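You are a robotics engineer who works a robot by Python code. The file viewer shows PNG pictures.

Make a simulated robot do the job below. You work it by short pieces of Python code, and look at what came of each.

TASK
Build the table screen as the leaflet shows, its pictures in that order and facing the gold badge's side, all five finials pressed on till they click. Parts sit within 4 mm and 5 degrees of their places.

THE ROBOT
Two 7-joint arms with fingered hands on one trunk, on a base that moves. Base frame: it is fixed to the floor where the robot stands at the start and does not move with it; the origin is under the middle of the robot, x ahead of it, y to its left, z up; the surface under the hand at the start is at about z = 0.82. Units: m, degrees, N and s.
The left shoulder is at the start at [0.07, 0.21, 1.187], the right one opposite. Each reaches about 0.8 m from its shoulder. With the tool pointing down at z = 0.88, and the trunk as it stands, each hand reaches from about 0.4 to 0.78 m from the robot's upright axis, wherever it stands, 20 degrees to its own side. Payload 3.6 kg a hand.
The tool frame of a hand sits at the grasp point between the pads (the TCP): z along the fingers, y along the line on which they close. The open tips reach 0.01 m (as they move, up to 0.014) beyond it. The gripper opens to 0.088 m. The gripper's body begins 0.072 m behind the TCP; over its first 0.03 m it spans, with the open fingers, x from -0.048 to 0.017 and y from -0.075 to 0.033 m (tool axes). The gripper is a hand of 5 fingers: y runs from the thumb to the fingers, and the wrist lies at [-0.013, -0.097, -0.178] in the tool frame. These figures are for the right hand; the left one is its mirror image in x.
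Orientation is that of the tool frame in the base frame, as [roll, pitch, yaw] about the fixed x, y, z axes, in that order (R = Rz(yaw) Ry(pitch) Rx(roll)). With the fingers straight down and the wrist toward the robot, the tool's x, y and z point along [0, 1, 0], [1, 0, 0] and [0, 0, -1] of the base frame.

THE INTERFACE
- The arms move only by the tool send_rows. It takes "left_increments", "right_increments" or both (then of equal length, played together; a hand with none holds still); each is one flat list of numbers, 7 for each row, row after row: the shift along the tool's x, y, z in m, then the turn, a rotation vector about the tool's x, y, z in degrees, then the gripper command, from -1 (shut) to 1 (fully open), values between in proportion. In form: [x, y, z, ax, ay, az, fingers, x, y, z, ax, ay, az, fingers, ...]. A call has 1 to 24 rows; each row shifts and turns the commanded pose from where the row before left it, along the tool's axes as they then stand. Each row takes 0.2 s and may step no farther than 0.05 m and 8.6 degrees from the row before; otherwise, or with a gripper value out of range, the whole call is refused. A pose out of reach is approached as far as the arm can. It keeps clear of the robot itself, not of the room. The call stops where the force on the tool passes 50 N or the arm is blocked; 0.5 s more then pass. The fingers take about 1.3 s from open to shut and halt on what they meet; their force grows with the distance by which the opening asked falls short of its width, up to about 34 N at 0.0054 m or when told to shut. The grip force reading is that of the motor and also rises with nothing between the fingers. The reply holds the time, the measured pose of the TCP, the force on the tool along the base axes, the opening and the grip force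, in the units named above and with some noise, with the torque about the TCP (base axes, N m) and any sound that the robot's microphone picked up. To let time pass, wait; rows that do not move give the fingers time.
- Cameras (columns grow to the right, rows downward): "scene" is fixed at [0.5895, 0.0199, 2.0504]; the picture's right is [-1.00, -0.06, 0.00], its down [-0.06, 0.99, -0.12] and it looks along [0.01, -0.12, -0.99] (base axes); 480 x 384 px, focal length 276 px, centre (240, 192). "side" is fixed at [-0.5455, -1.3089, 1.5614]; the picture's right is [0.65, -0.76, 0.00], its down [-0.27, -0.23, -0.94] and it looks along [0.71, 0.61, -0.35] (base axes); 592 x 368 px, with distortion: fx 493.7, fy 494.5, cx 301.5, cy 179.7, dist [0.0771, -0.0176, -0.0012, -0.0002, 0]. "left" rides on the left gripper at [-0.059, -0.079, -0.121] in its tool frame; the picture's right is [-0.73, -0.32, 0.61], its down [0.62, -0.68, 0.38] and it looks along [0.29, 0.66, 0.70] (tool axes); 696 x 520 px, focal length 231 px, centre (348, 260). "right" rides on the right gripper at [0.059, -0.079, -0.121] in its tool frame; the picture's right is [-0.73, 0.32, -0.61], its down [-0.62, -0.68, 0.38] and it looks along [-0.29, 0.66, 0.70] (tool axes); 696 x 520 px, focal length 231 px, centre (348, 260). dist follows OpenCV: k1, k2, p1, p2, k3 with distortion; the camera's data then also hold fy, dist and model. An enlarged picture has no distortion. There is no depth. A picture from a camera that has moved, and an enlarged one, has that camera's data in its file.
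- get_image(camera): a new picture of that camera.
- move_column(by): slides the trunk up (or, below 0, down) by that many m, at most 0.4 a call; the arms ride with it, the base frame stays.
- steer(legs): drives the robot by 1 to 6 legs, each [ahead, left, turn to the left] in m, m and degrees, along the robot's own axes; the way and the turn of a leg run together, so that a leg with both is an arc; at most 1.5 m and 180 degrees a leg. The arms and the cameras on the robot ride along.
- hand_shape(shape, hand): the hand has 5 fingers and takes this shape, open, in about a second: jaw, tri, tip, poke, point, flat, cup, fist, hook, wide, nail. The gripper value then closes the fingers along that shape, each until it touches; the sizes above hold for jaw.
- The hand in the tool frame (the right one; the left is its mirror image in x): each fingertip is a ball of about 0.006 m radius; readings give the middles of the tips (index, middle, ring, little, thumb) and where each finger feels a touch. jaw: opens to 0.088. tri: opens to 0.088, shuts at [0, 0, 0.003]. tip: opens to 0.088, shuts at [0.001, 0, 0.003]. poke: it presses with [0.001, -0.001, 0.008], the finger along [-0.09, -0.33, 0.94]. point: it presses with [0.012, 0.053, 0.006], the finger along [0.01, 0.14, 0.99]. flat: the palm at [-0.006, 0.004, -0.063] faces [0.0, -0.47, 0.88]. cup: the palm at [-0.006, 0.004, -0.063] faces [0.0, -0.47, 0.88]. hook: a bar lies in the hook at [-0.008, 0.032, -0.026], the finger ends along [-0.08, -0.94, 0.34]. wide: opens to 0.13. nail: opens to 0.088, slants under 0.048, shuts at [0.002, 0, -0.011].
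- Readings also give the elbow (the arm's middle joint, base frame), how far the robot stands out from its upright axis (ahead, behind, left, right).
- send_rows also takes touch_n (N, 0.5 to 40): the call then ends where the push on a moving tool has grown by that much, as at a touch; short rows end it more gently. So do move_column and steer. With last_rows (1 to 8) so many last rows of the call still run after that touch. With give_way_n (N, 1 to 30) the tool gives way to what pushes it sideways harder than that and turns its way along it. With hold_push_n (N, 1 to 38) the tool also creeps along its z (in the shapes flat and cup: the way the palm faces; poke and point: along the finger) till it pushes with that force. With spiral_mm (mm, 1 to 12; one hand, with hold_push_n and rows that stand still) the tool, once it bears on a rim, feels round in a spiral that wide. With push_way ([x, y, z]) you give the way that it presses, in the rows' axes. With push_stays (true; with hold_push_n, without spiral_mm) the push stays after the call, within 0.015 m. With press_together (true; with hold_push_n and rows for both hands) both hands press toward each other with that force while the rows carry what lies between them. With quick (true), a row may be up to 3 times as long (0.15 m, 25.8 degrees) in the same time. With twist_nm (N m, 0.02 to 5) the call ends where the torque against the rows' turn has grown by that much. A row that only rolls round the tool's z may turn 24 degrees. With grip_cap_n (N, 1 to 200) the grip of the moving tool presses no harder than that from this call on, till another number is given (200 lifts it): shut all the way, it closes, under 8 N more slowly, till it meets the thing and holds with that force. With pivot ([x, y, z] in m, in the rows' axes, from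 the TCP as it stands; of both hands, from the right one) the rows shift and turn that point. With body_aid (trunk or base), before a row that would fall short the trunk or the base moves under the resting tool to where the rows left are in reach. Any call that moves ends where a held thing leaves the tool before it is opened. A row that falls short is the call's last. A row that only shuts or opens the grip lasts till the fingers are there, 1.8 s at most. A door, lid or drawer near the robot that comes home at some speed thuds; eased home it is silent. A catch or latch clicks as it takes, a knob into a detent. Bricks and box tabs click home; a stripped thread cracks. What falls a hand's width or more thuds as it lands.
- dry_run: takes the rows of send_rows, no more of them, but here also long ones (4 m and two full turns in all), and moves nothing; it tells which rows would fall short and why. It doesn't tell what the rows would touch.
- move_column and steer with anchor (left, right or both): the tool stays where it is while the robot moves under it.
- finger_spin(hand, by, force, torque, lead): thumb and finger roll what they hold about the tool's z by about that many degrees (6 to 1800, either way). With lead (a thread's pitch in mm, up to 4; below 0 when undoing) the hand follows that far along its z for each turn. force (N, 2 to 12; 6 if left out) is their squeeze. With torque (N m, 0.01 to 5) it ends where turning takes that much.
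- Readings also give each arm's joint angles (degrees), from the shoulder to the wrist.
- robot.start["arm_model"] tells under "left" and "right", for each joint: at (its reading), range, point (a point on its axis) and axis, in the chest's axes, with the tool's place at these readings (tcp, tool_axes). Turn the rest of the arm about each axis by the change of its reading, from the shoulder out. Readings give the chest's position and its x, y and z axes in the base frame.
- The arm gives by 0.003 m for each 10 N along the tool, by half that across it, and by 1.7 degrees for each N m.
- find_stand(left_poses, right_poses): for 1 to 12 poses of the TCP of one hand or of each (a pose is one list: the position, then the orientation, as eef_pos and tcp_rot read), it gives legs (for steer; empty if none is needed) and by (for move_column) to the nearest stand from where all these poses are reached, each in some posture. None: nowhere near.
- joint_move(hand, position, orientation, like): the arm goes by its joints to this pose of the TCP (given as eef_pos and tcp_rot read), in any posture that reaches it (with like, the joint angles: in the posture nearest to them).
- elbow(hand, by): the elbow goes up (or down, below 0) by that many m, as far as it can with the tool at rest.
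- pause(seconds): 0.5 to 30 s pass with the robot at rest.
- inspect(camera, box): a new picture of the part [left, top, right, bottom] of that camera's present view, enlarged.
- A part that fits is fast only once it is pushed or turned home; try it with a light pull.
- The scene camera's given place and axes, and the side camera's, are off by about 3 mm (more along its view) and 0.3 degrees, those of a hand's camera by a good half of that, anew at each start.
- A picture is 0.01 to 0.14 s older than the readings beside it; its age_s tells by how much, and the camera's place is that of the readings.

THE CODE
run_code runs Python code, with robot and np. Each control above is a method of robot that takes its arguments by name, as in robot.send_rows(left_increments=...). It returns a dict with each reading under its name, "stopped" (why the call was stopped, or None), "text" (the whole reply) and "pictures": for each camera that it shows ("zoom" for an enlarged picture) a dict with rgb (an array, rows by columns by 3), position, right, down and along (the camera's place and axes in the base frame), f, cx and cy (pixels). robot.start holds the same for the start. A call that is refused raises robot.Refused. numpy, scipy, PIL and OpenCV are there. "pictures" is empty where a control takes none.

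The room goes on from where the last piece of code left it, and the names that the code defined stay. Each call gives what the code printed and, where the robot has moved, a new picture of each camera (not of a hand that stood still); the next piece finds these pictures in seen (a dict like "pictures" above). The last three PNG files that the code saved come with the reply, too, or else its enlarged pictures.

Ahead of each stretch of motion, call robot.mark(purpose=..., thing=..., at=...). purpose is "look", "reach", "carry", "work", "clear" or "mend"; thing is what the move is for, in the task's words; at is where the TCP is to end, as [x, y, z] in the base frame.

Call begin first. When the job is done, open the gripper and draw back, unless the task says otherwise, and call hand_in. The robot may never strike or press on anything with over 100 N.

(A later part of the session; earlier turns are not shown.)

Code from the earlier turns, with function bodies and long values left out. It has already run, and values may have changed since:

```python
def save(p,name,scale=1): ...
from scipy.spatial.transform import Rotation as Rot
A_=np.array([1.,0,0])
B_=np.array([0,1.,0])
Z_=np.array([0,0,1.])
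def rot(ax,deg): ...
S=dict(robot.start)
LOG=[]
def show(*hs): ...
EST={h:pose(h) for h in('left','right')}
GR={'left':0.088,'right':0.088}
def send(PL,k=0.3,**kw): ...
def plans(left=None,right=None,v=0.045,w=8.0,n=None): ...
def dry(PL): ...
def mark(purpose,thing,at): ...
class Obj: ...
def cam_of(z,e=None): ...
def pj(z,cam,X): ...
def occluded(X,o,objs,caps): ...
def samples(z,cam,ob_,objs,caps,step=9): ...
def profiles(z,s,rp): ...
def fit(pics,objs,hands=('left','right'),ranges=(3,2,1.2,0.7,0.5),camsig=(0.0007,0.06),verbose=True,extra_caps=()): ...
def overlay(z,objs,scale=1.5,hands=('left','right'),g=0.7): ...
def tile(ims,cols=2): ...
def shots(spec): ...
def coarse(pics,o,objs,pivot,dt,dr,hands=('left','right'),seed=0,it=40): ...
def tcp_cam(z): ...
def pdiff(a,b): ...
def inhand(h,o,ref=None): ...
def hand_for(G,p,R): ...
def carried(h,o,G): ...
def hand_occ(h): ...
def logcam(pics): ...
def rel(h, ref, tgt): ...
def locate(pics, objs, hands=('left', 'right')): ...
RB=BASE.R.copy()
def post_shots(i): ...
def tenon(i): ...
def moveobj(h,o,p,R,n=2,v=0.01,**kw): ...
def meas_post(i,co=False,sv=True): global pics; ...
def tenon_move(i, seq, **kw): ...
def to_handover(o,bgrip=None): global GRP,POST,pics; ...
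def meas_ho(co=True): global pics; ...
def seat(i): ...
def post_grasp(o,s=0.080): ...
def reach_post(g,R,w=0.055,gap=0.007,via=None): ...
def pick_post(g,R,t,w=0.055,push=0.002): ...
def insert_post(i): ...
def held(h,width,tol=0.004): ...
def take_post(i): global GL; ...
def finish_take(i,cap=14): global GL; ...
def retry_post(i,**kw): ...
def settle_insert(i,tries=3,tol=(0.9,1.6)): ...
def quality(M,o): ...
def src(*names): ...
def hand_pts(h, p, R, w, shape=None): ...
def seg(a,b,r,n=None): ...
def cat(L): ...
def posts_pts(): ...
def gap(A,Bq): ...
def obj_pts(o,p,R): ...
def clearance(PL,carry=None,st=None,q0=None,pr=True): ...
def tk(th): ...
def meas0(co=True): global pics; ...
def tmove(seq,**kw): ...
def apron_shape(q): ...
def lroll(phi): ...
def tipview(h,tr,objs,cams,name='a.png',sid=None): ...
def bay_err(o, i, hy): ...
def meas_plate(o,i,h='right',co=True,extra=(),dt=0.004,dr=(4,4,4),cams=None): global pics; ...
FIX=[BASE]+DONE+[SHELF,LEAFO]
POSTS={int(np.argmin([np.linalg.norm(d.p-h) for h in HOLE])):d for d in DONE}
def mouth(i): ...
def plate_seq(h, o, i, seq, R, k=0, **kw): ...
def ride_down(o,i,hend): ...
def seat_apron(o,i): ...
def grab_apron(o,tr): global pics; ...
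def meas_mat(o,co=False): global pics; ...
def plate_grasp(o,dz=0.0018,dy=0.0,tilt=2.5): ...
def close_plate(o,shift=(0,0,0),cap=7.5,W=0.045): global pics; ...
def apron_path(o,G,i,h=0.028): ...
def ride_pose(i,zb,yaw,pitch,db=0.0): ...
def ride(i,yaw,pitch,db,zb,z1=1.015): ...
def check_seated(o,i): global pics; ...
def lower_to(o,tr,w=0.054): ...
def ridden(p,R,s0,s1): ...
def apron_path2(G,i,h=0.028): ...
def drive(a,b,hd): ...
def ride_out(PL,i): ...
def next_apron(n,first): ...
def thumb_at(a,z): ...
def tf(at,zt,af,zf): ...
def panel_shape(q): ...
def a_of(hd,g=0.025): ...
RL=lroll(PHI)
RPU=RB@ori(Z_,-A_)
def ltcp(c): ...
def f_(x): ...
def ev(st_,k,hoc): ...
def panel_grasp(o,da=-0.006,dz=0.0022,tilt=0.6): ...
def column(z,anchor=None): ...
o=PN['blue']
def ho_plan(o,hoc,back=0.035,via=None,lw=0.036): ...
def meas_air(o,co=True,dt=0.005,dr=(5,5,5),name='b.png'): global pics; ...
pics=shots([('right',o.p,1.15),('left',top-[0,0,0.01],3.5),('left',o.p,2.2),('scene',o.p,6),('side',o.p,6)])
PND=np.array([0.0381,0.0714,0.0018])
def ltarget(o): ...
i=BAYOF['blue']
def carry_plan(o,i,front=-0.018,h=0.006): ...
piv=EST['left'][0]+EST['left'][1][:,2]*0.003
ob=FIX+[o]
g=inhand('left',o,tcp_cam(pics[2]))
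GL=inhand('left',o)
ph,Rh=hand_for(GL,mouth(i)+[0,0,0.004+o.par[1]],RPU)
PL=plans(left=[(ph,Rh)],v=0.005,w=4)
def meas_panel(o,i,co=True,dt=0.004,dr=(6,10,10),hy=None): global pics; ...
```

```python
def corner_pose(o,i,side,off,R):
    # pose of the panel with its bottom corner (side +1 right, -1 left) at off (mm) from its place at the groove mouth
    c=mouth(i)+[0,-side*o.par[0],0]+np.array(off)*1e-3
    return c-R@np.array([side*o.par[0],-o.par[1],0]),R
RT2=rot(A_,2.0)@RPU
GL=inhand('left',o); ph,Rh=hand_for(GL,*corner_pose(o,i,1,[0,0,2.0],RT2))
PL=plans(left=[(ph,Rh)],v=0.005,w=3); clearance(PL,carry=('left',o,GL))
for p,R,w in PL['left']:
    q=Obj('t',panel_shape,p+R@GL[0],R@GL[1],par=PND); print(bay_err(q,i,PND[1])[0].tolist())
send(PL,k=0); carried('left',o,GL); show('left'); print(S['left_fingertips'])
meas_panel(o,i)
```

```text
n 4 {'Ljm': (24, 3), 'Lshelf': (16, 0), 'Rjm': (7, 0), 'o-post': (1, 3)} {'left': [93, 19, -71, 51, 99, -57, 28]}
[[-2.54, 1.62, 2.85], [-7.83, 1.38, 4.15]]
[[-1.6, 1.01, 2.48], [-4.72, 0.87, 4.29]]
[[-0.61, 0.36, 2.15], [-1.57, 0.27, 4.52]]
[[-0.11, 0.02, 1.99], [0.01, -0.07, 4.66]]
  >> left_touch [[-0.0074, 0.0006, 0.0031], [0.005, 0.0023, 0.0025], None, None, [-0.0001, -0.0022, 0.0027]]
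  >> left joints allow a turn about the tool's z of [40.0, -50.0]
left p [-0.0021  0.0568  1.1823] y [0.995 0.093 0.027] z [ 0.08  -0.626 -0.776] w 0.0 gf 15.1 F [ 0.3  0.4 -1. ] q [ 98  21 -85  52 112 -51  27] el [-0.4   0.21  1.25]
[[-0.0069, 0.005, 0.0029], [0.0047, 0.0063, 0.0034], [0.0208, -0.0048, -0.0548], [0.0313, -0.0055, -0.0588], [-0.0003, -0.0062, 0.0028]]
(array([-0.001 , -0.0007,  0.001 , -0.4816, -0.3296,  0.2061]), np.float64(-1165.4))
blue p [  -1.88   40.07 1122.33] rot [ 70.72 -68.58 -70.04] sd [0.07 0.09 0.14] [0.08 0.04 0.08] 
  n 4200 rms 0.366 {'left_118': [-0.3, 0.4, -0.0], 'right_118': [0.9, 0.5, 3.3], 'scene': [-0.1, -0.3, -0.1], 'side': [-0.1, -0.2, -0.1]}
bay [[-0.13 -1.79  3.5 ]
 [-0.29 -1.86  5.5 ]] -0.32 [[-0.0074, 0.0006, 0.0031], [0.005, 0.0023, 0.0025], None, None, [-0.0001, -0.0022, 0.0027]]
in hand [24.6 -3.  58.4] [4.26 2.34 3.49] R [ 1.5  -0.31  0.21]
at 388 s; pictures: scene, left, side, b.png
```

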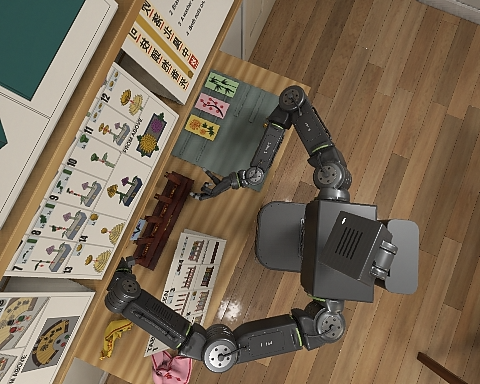

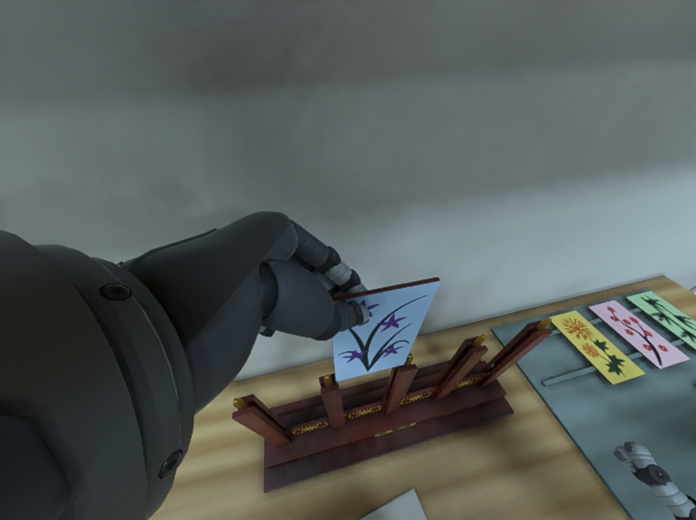

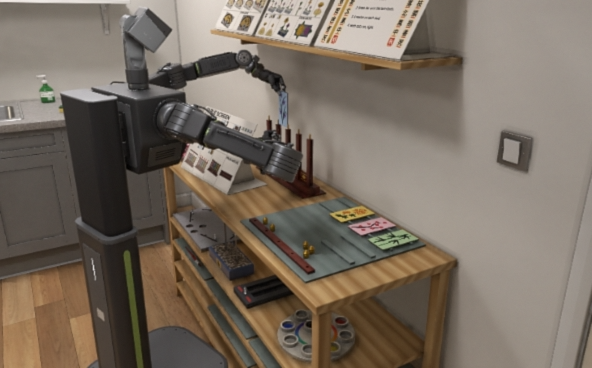

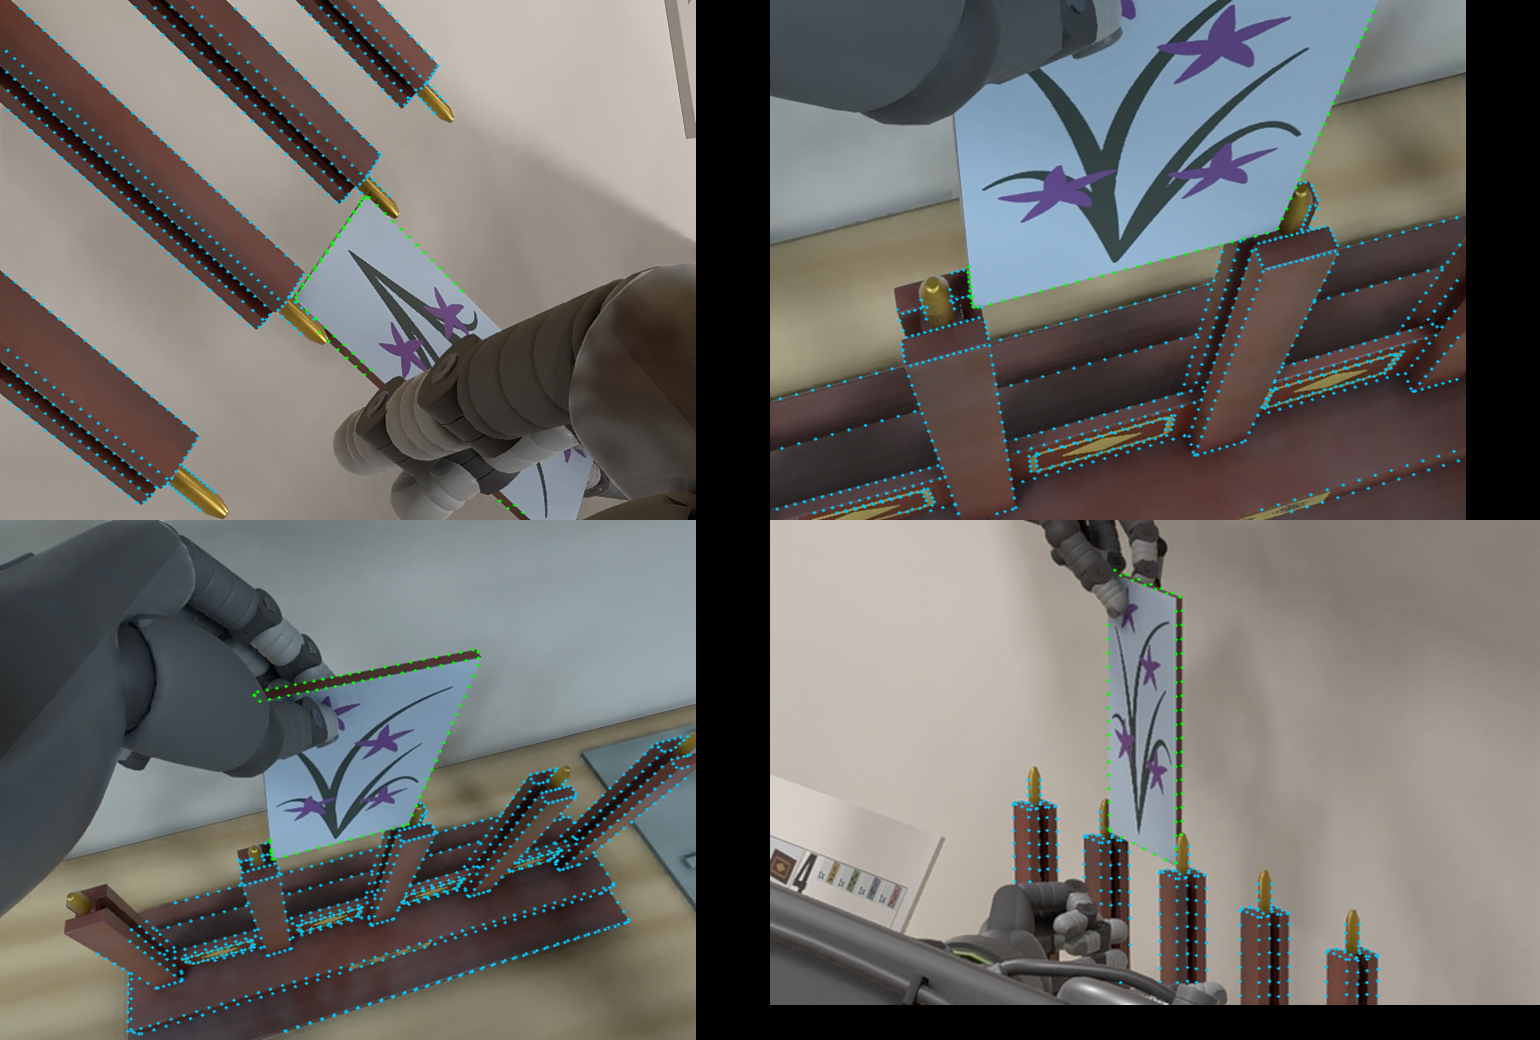

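```python
Rk=rot(A_,1.0)@RPU
def pseq(o,i,seq,R,**kw):
    G=inhand('left',o); PL=[]
    for s in seq:
        s=[0,0,s] if np.isscalar(s) else s
        c=mouth(i)+np.array(s)*1e-3; ph,Rh=hand_for(G,c+R[:,1]*o.par[1],R); PL.append((ph,Rh,GR['left']))
    r=send({'left':PL},k=0,**kw); carried('left',o,G); return r
pseq(o,i,[(0,0.3,3.5),(0,0.3,1.5),(0,0.3,-0.5),(0,0.3,-2.5),(0,0.3,-5)],Rk,touch_n=2.5); show('left')
meas_panel(o,i,dr=(4,6,6))
```

```text
>> left_touch [[-0.0097, 0.0031, 0.0032], [0.006, 0.0018, 0.0028], None, None, [-0.0018, -0.0017, 0.0033]]
  >> left joints allow a turn about the tool's z of [40.0, -50.0]
left p [-0.0013  0.061   1.1735] y [0.996 0.085 0.019] z [ 0.069 -0.63  -0.774] w 0.0 gf 15.0 F [-0.7  0.7 -0.2] q [ 97  21 -84  51 112 -52  25] el [-0.4   0.21  1.25]
(array([ 0.0019, -0.0002,  0.0018, -0.5045,  4.4718,  5.9985]), np.float64(-820.8))
blue p [  -2.28   40.71 1114.99] rot [ 70.61 -59.78 -64.62] sd [0.09 0.15 0.14] [0.12 0.07 0.15] 
  n 3805 rms 0.418 {'left_119': [-0.5, -0.3, -0.2], 'right_119': [1.1, 0.4, 3.4], 'scene': [-0.1, -0.0, -0.2], 'side': [-0.1, -0.1, -0.2]}
bay [[  0.03  -2.65  -3.06]
 [-11.59  -3.6   -2.35]] 3.81 [[-0.0097, 0.0031, 0.0032], [0.006, 0.0018, 0.0028], None, None, [-0.0018, -0.0017, 0.0033]]
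in hand [20.9 -4.  58.2] [ 1.49  1.58 -6.08] R [0.23 3.84 8.88]
at 390 s; pictures: scene, left, side, b.png
```

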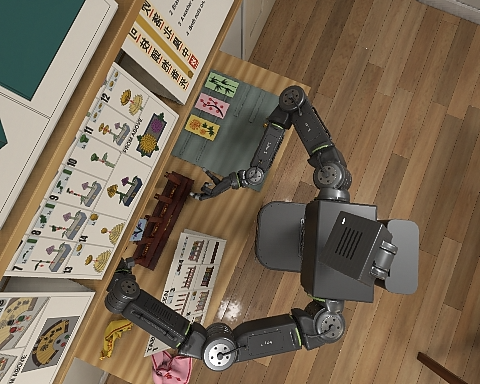

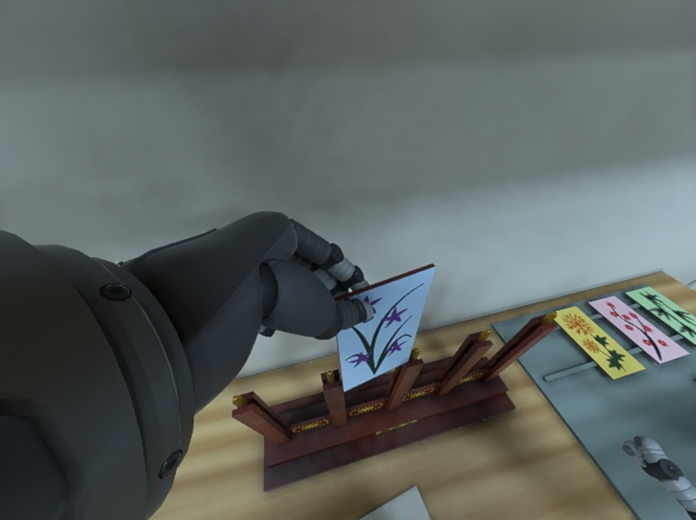

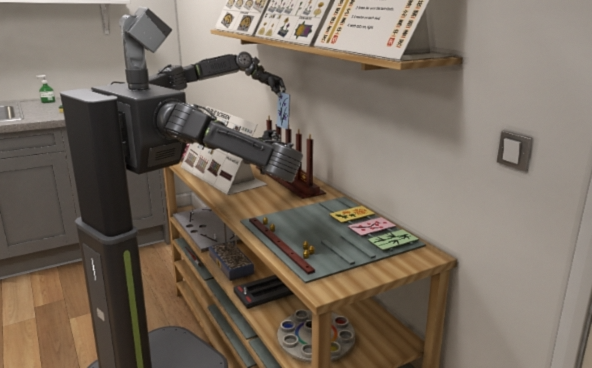

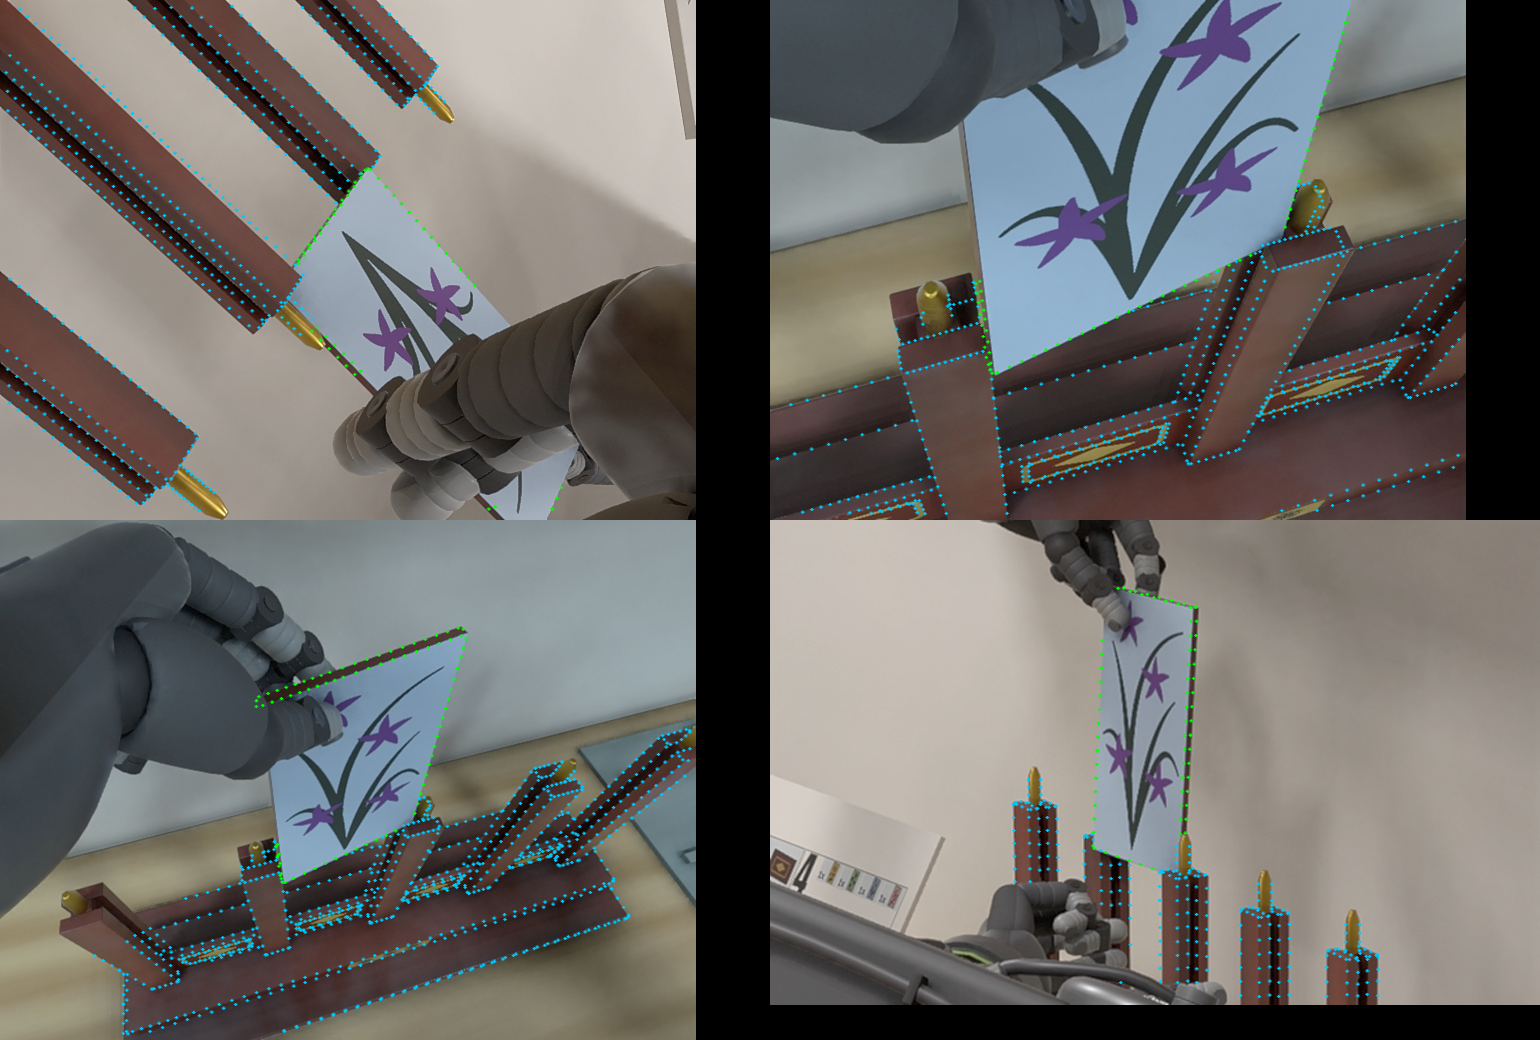

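```python
mark('mend','blue picture panel',EST['left'][0]+[0,-0.009,0.005])
GL=inhand('left',o); cr=o.w([o.par[0],-o.par[1],0]); Rn=rot(o.R[:,2],-4.5)@o.R
pn=cr+[0,0.0015,0]-Rn@np.array([o.par[0],-o.par[1],0])
ph,Rh=hand_for(GL,pn,Rn)
PL=plans(left=[(ph,Rh)],v=0.006,w=3); clearance(PL,carry=('left',o,GL))
for p,R,w in PL['left']:
    q=Obj('t',panel_shape,p+R@GL[0],R@GL[1],par=PND); print(bay_err(q,i,PND[1])[0].tolist())
send(PL,k=0); carried('left',o,GL); show('left'); print(S['left_fingertips'])
for k in(i,i+1): POSTS[k].home=(POSTS[k].p.copy(),POSTS[k].R.copy())
meas_panel(o,i)
```

```text
n 3 {'Ljm': (23, 2), 'Lshelf': (14, 2), 'Rjm': (7, 0), 'o-post': (-5, 0)} {'left': [95, 17, -75, 49, 98, -58, 28]}
[[0.03, -2.31, -3.14], [-11.49, -3.27, -0.93]]
[[0.03, -1.55, -3.14], [-11.27, -2.64, 2.05]]
[[0.03, -1.15, -3.06], [-11.15, -2.33, 3.61]]
  >> left_touch [[-0.0094, 0.0034, 0.003], [0.0046, 0.0012, 0.0029], None, None, [-0.0023, -0.0022, 0.0021]]
  >> left joints allow a turn about the tool's z of [40.0, -50.0]
left p [-0.0009  0.0527  1.1775] y [0.996 0.084 0.01 ] z [ 0.056 -0.567 -0.822] w 0.0 gf 14.8 F [-0.  -1.1 -0.9] q [100  19 -86  50 109 -54  27] el [-0.4   0.2   1.26]
[[-0.0082, 0.0062, 0.0029], [0.0051, 0.0045, 0.0019], [0.0208, -0.0048, -0.0548], [0.0313, -0.0055, -0.0588], [-0.0017, -0.0063, 0.0026]]
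(array([-0.0005, -0.0004, -0.    ,  0.4767,  0.7957,  2.1491]), np.float64(-1252.3))
blue p [  -1.85   36.55 1117.58] rot [ 74.24 -54.87 -67.41] sd [0.06 0.09 0.11] [0.08 0.05 0.08] 
  n 4152 rms 0.374 {'left_120': [-0.3, -0.7, 0.6], 'right_120': [1.2, 0.4, 3.3], 'scene': [-0.1, -0.1, -0.3], 'side': [-0.1, -0.2, -0.1]}
bay [[ -0.57  -0.16  -3.6 ]
 [-14.37  -1.9    4.26]] 4.52 [[-0.0094, 0.0034, 0.003], [0.0046, 0.0012, 0.0029], None, None, [-0.0023, -0.0022, 0.0021]]
in hand [21.2 -4.7 58.1] [ 1.09  2.66 -8.07] R [ 5.48  5.08 10.8 ]
at 391 s; pictures: scene, left, side, b.png
```

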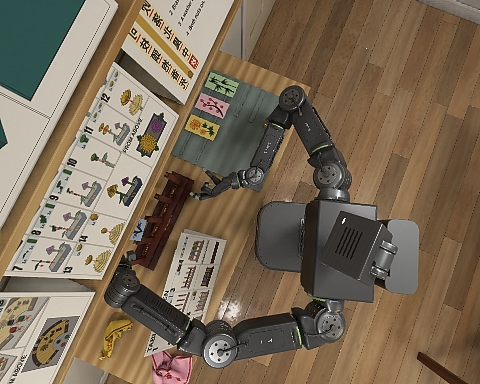

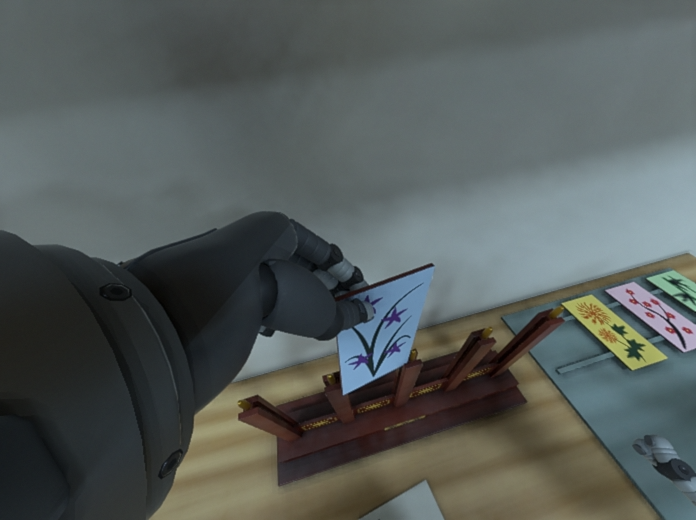

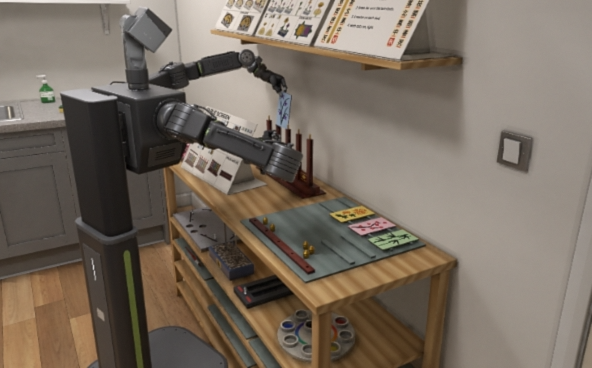

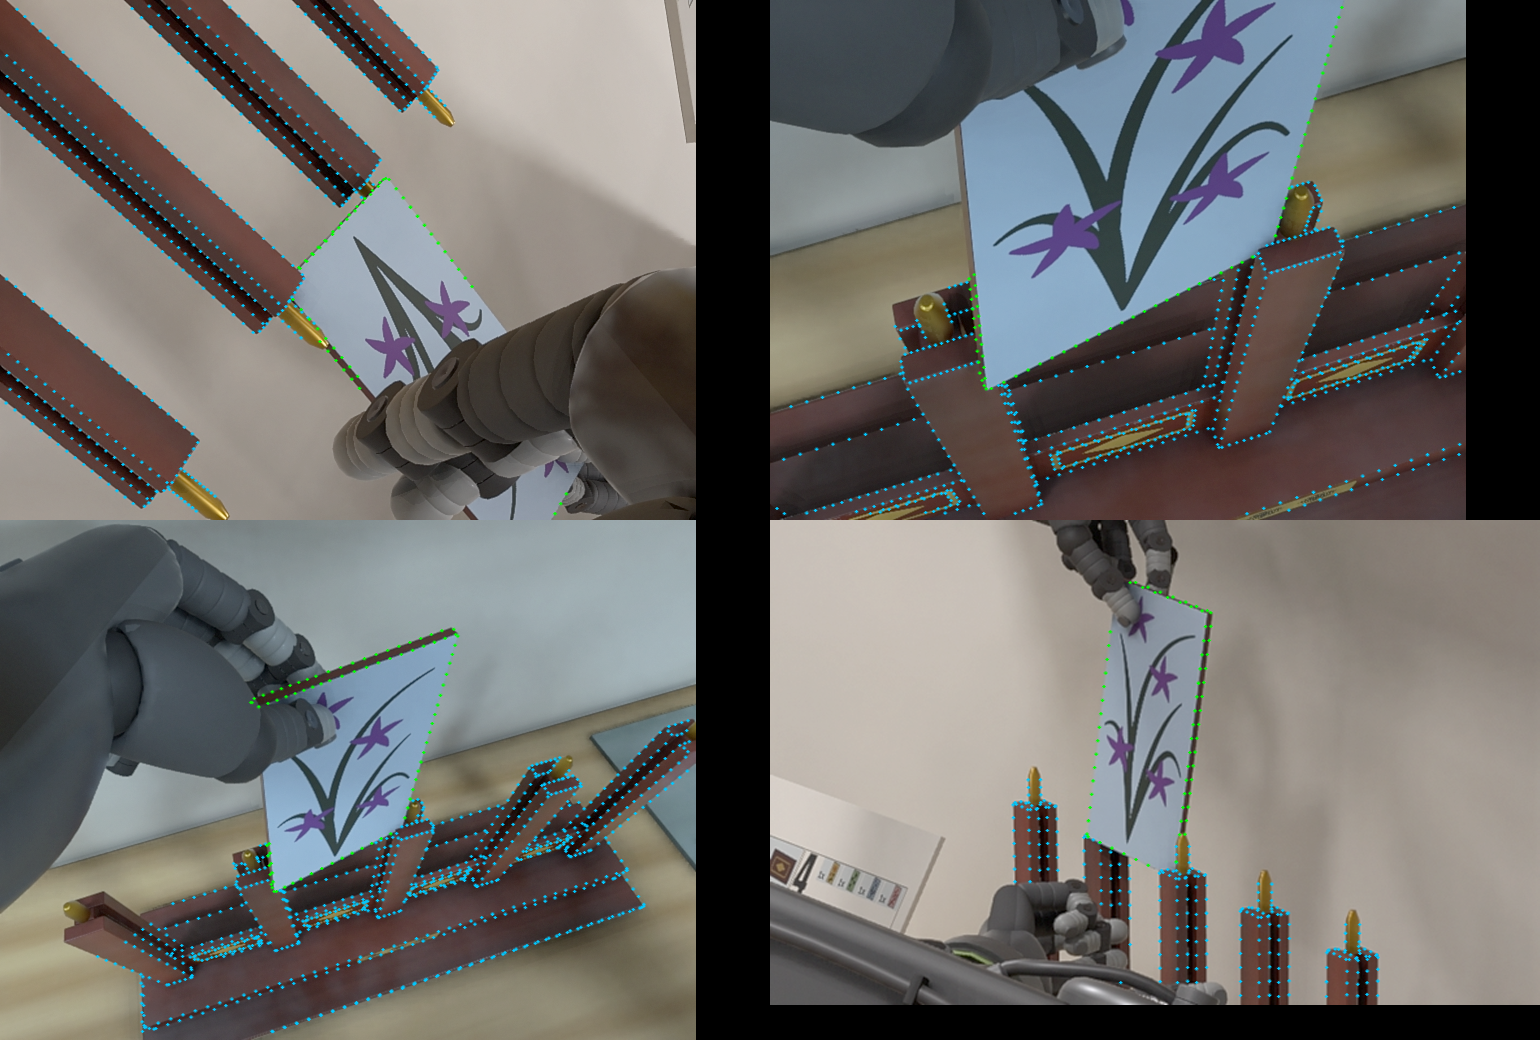

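```python
def edge_pose(o,i,cr,cl_a,cl_h,lean=0.0):
    # panel with its right bottom corner at cr (mm: a,b,h) and its left one at depth cl_a, height cl_h
    W=2*o.par[0]*1000; d=np.array([cl_a-cr[0],0,cl_h-cr[2]],float); d[1]=np.sqrt(W*W-d@d); x=-RB@d/W
    y=rot(B_,lean)@Z_; y=y-x*(x@y); y/=np.linalg.norm(y); R=np.c_[x,y,np.cross(x,y)]
    return corner_pose(o,i,1,cr,R)
def pshow(PL,G,h='left'):
    for p,R,w in PL[h]:
        q=Obj('t',panel_shape,p+R@G[0],R@G[1],par=PND); print(bay_err(q,i,PND[1])[0].tolist(),p.round(4))
GL=inhand('left',o); ph,Rh=hand_for(GL,*edge_pose(o,i,[0,0.3,-3.6],-3,2.0,1.0))
PL=plans(left=[(ph,Rh)],v=0.006,w=4); clearance(PL,carry=('left',o,GL)); pshow(PL,GL)
send(PL,k=0); carried('left',o,GL); show('left'); print(S['left_fingertips'])
meas_panel(o,i)
```

```text
n 4 {'Ljm': (20, 3), 'Lshelf': (15, 0), 'Rjm': (7, 0), 'o-post': (-4, 0)} {'left': [92, 15, -67, 42, 103, -61, 11]}
[[-0.46, -0.07, -3.61], [-12.47, -1.45, 3.83]] [0.0002 0.0537 1.1768]
[[-0.28, 0.1, -3.62], [-8.66, -0.71, 3.03]] [-0.0001  0.0548  1.1765]
[[-0.15, 0.25, -3.62], [-4.87, -0.18, 2.32]] [-0.0004  0.0559  1.1761]
[[-0.1, 0.32, -3.61], [-2.98, 0.01, 2.0]] [-0.0005  0.0564  1.176 ]
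  >> left_touch [[-0.0086, 0.0031, 0.0029], [0.0045, 0.001, 0.0025], None, None, [-0.0025, -0.0027, 0.0029]]
  >> left joints allow a turn about the tool's z of [20.0, -50.0]
left p [0.0007 0.0554 1.1763] y [ 0.995 -0.064  0.079] z [ 0.025 -0.594 -0.804] w 0.0 gf 15.0 F [-0.3  0.1  0. ] q [ 96  17 -80  44 115 -57  11] el [-0.39  0.19  1.25]
[[-0.0082, 0.0062, 0.0029], [0.0051, 0.0045, 0.0019], [0.0208, -0.0048, -0.0548], [0.0313, -0.0055, -0.0588], [-0.0017, -0.0063, 0.0026]]
(array([ 0.0002, -0.0009,  0.0001,  0.0304,  0.1669,  0.152 ]), np.float64(-1231.5))
blue p [  -1.28   38.   1116.93] rot [ 72.52 -64.51 -71.16] sd [0.06 0.09 0.11] [0.09 0.05 0.08] 
  n 4183 rms 0.37 {'left_121': [-0.0, -1.0, -0.2], 'right_121': [1.2, 0.4, 3.5], 'scene': [-0.0, -0.2, -0.2], 'side': [-0.1, -0.2, -0.1]}
bay [[-0.2  -0.4  -3.53]
 [-3.14 -0.71  2.11]] 1.17 [[-0.0086, 0.0031, 0.0029], [0.0045, 0.001, 0.0025], None, None, [-0.0025, -0.0027, 0.0029]]
in hand [21.  -4.7 58.4] [ 1.33  2.55 -8.04] R [4.21 1.27 2.34]
at 392 s; pictures: scene, left, side, b.png
```

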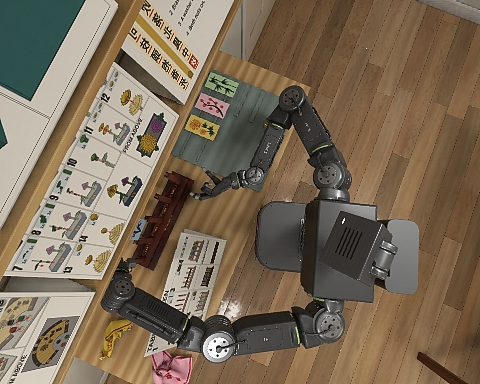

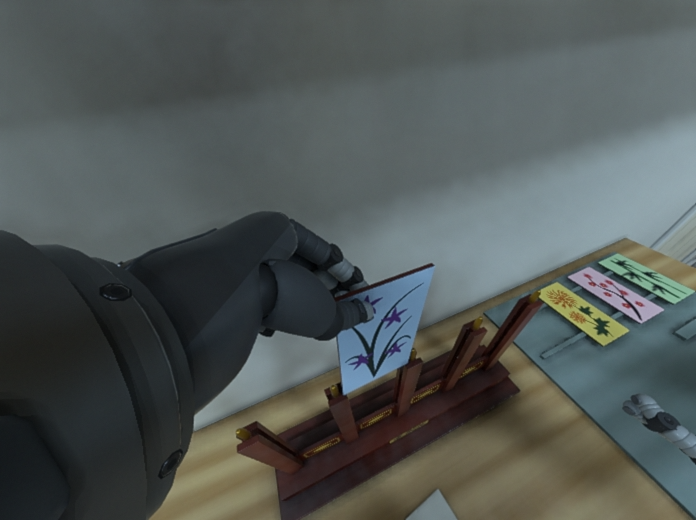

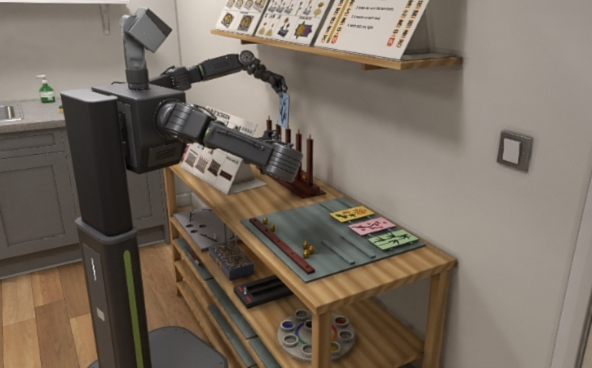

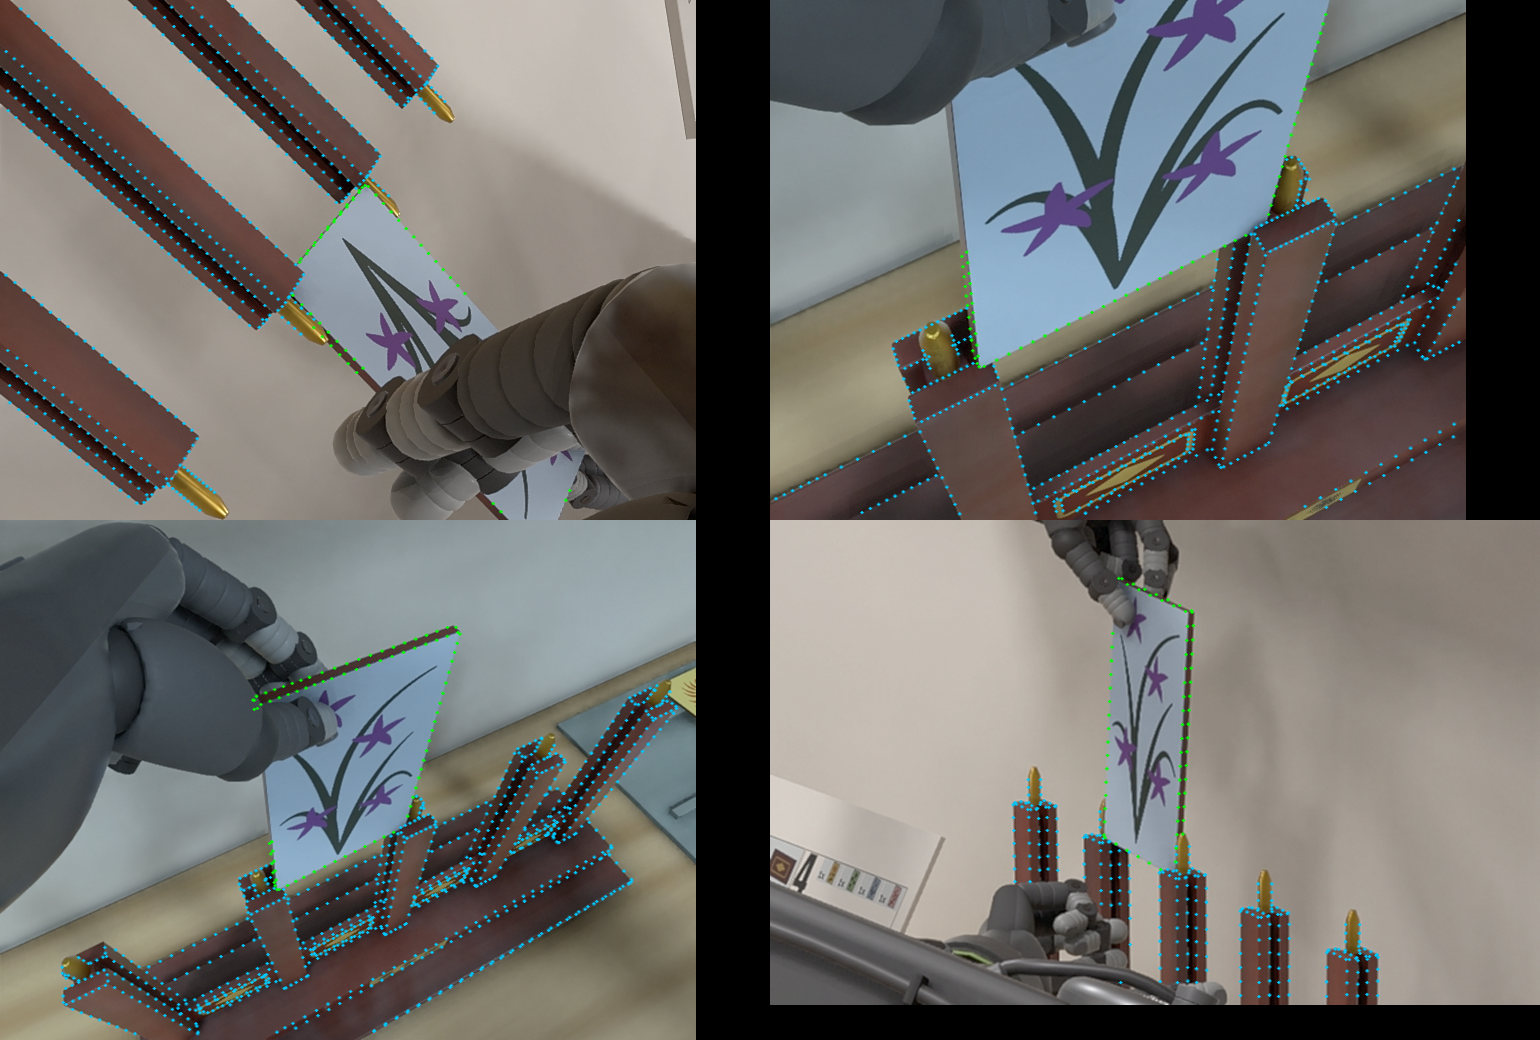

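```python
GL=inhand('left',o)
PL={'left':[(*hand_for(GL,*edge_pose(o,i,cr,a,h,0.8)),0.0) for cr,a,h in [([0,0.1,-3.6],0.0,2.0),([0,0.1,-4.0],0.1,1.2),([0,0.1,-6.5],0.1,-2.0)]]}
pshow(PL,GL); send(PL,k=0); carried('left',o,GL); show('left'); print(S['left_fingertips'])
meas_panel(o,i)
```

```text
[[-0.1, 0.12, -3.61], [0.02, -0.13, 2.0]] [0.0007 0.0569 1.1759]
[[-0.1, 0.12, -4.01], [0.12, -0.1, 1.2]] [0.0008 0.0576 1.1752]
[[-0.1, 0.12, -6.51], [0.12, -0.05, -2.0]] [0.0008 0.0588 1.1722]
  >> left_touch [[-0.0092, 0.0031, 0.0045], [0.0065, 0.0021, 0.0028], None, None, [-0.0014, -0.0023, 0.0033]]
  >> left joints allow a turn about the tool's z of [10.0, -50.0]
left p [0.0011 0.0572 1.1754] y [ 0.989 -0.112  0.092] z [ 0.006 -0.606 -0.795] w 0.0 gf 15.2 F [-0.2 -0.1  4.4] q [ 95  15 -77  38 117 -59   4] el [-0.39  0.18  1.24]
[[-0.0093, 0.006, 0.0036], [0.0065, 0.0051, 0.0026], [0.0208, -0.0048, -0.0548], [0.0313, -0.0055, -0.0588], [-0.0009, -0.005, 0.002]]
(array([ 0.0006,  0.0004,  0.0019,  2.2423, -0.3514, -7.3439]), np.float64(-1100.7))
blue p [  -1.29   42.45 1114.91] rot [ 69.52 -71.74 -79.16] sd [0.07 0.1  0.12] [0.09 0.05 0.08] 
  n 3979 rms 0.409 {'left_122': [-0.2, -1.3, 0.4], 'right_122': [0.9, 0.5, 3.5], 'scene': [-0.1, -0.1, -0.1], 'side': [-0.0, -0.2, -0.2]}
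bay [[-4.96  6.28 -6.33]
 [ 5.14  5.21  1.15]] 0.67 [[-0.0092, 0.0031, 0.0045], [0.0065, 0.0021, 0.0028], None, None, [-0.0014, -0.0023, 0.0033]]
in hand [23.4 -6.1 57.5] [ 5.69  4.46 -2.33] R [ 5.66  0.3  -7.53]
at 394 s; pictures: scene, side, b.png
```

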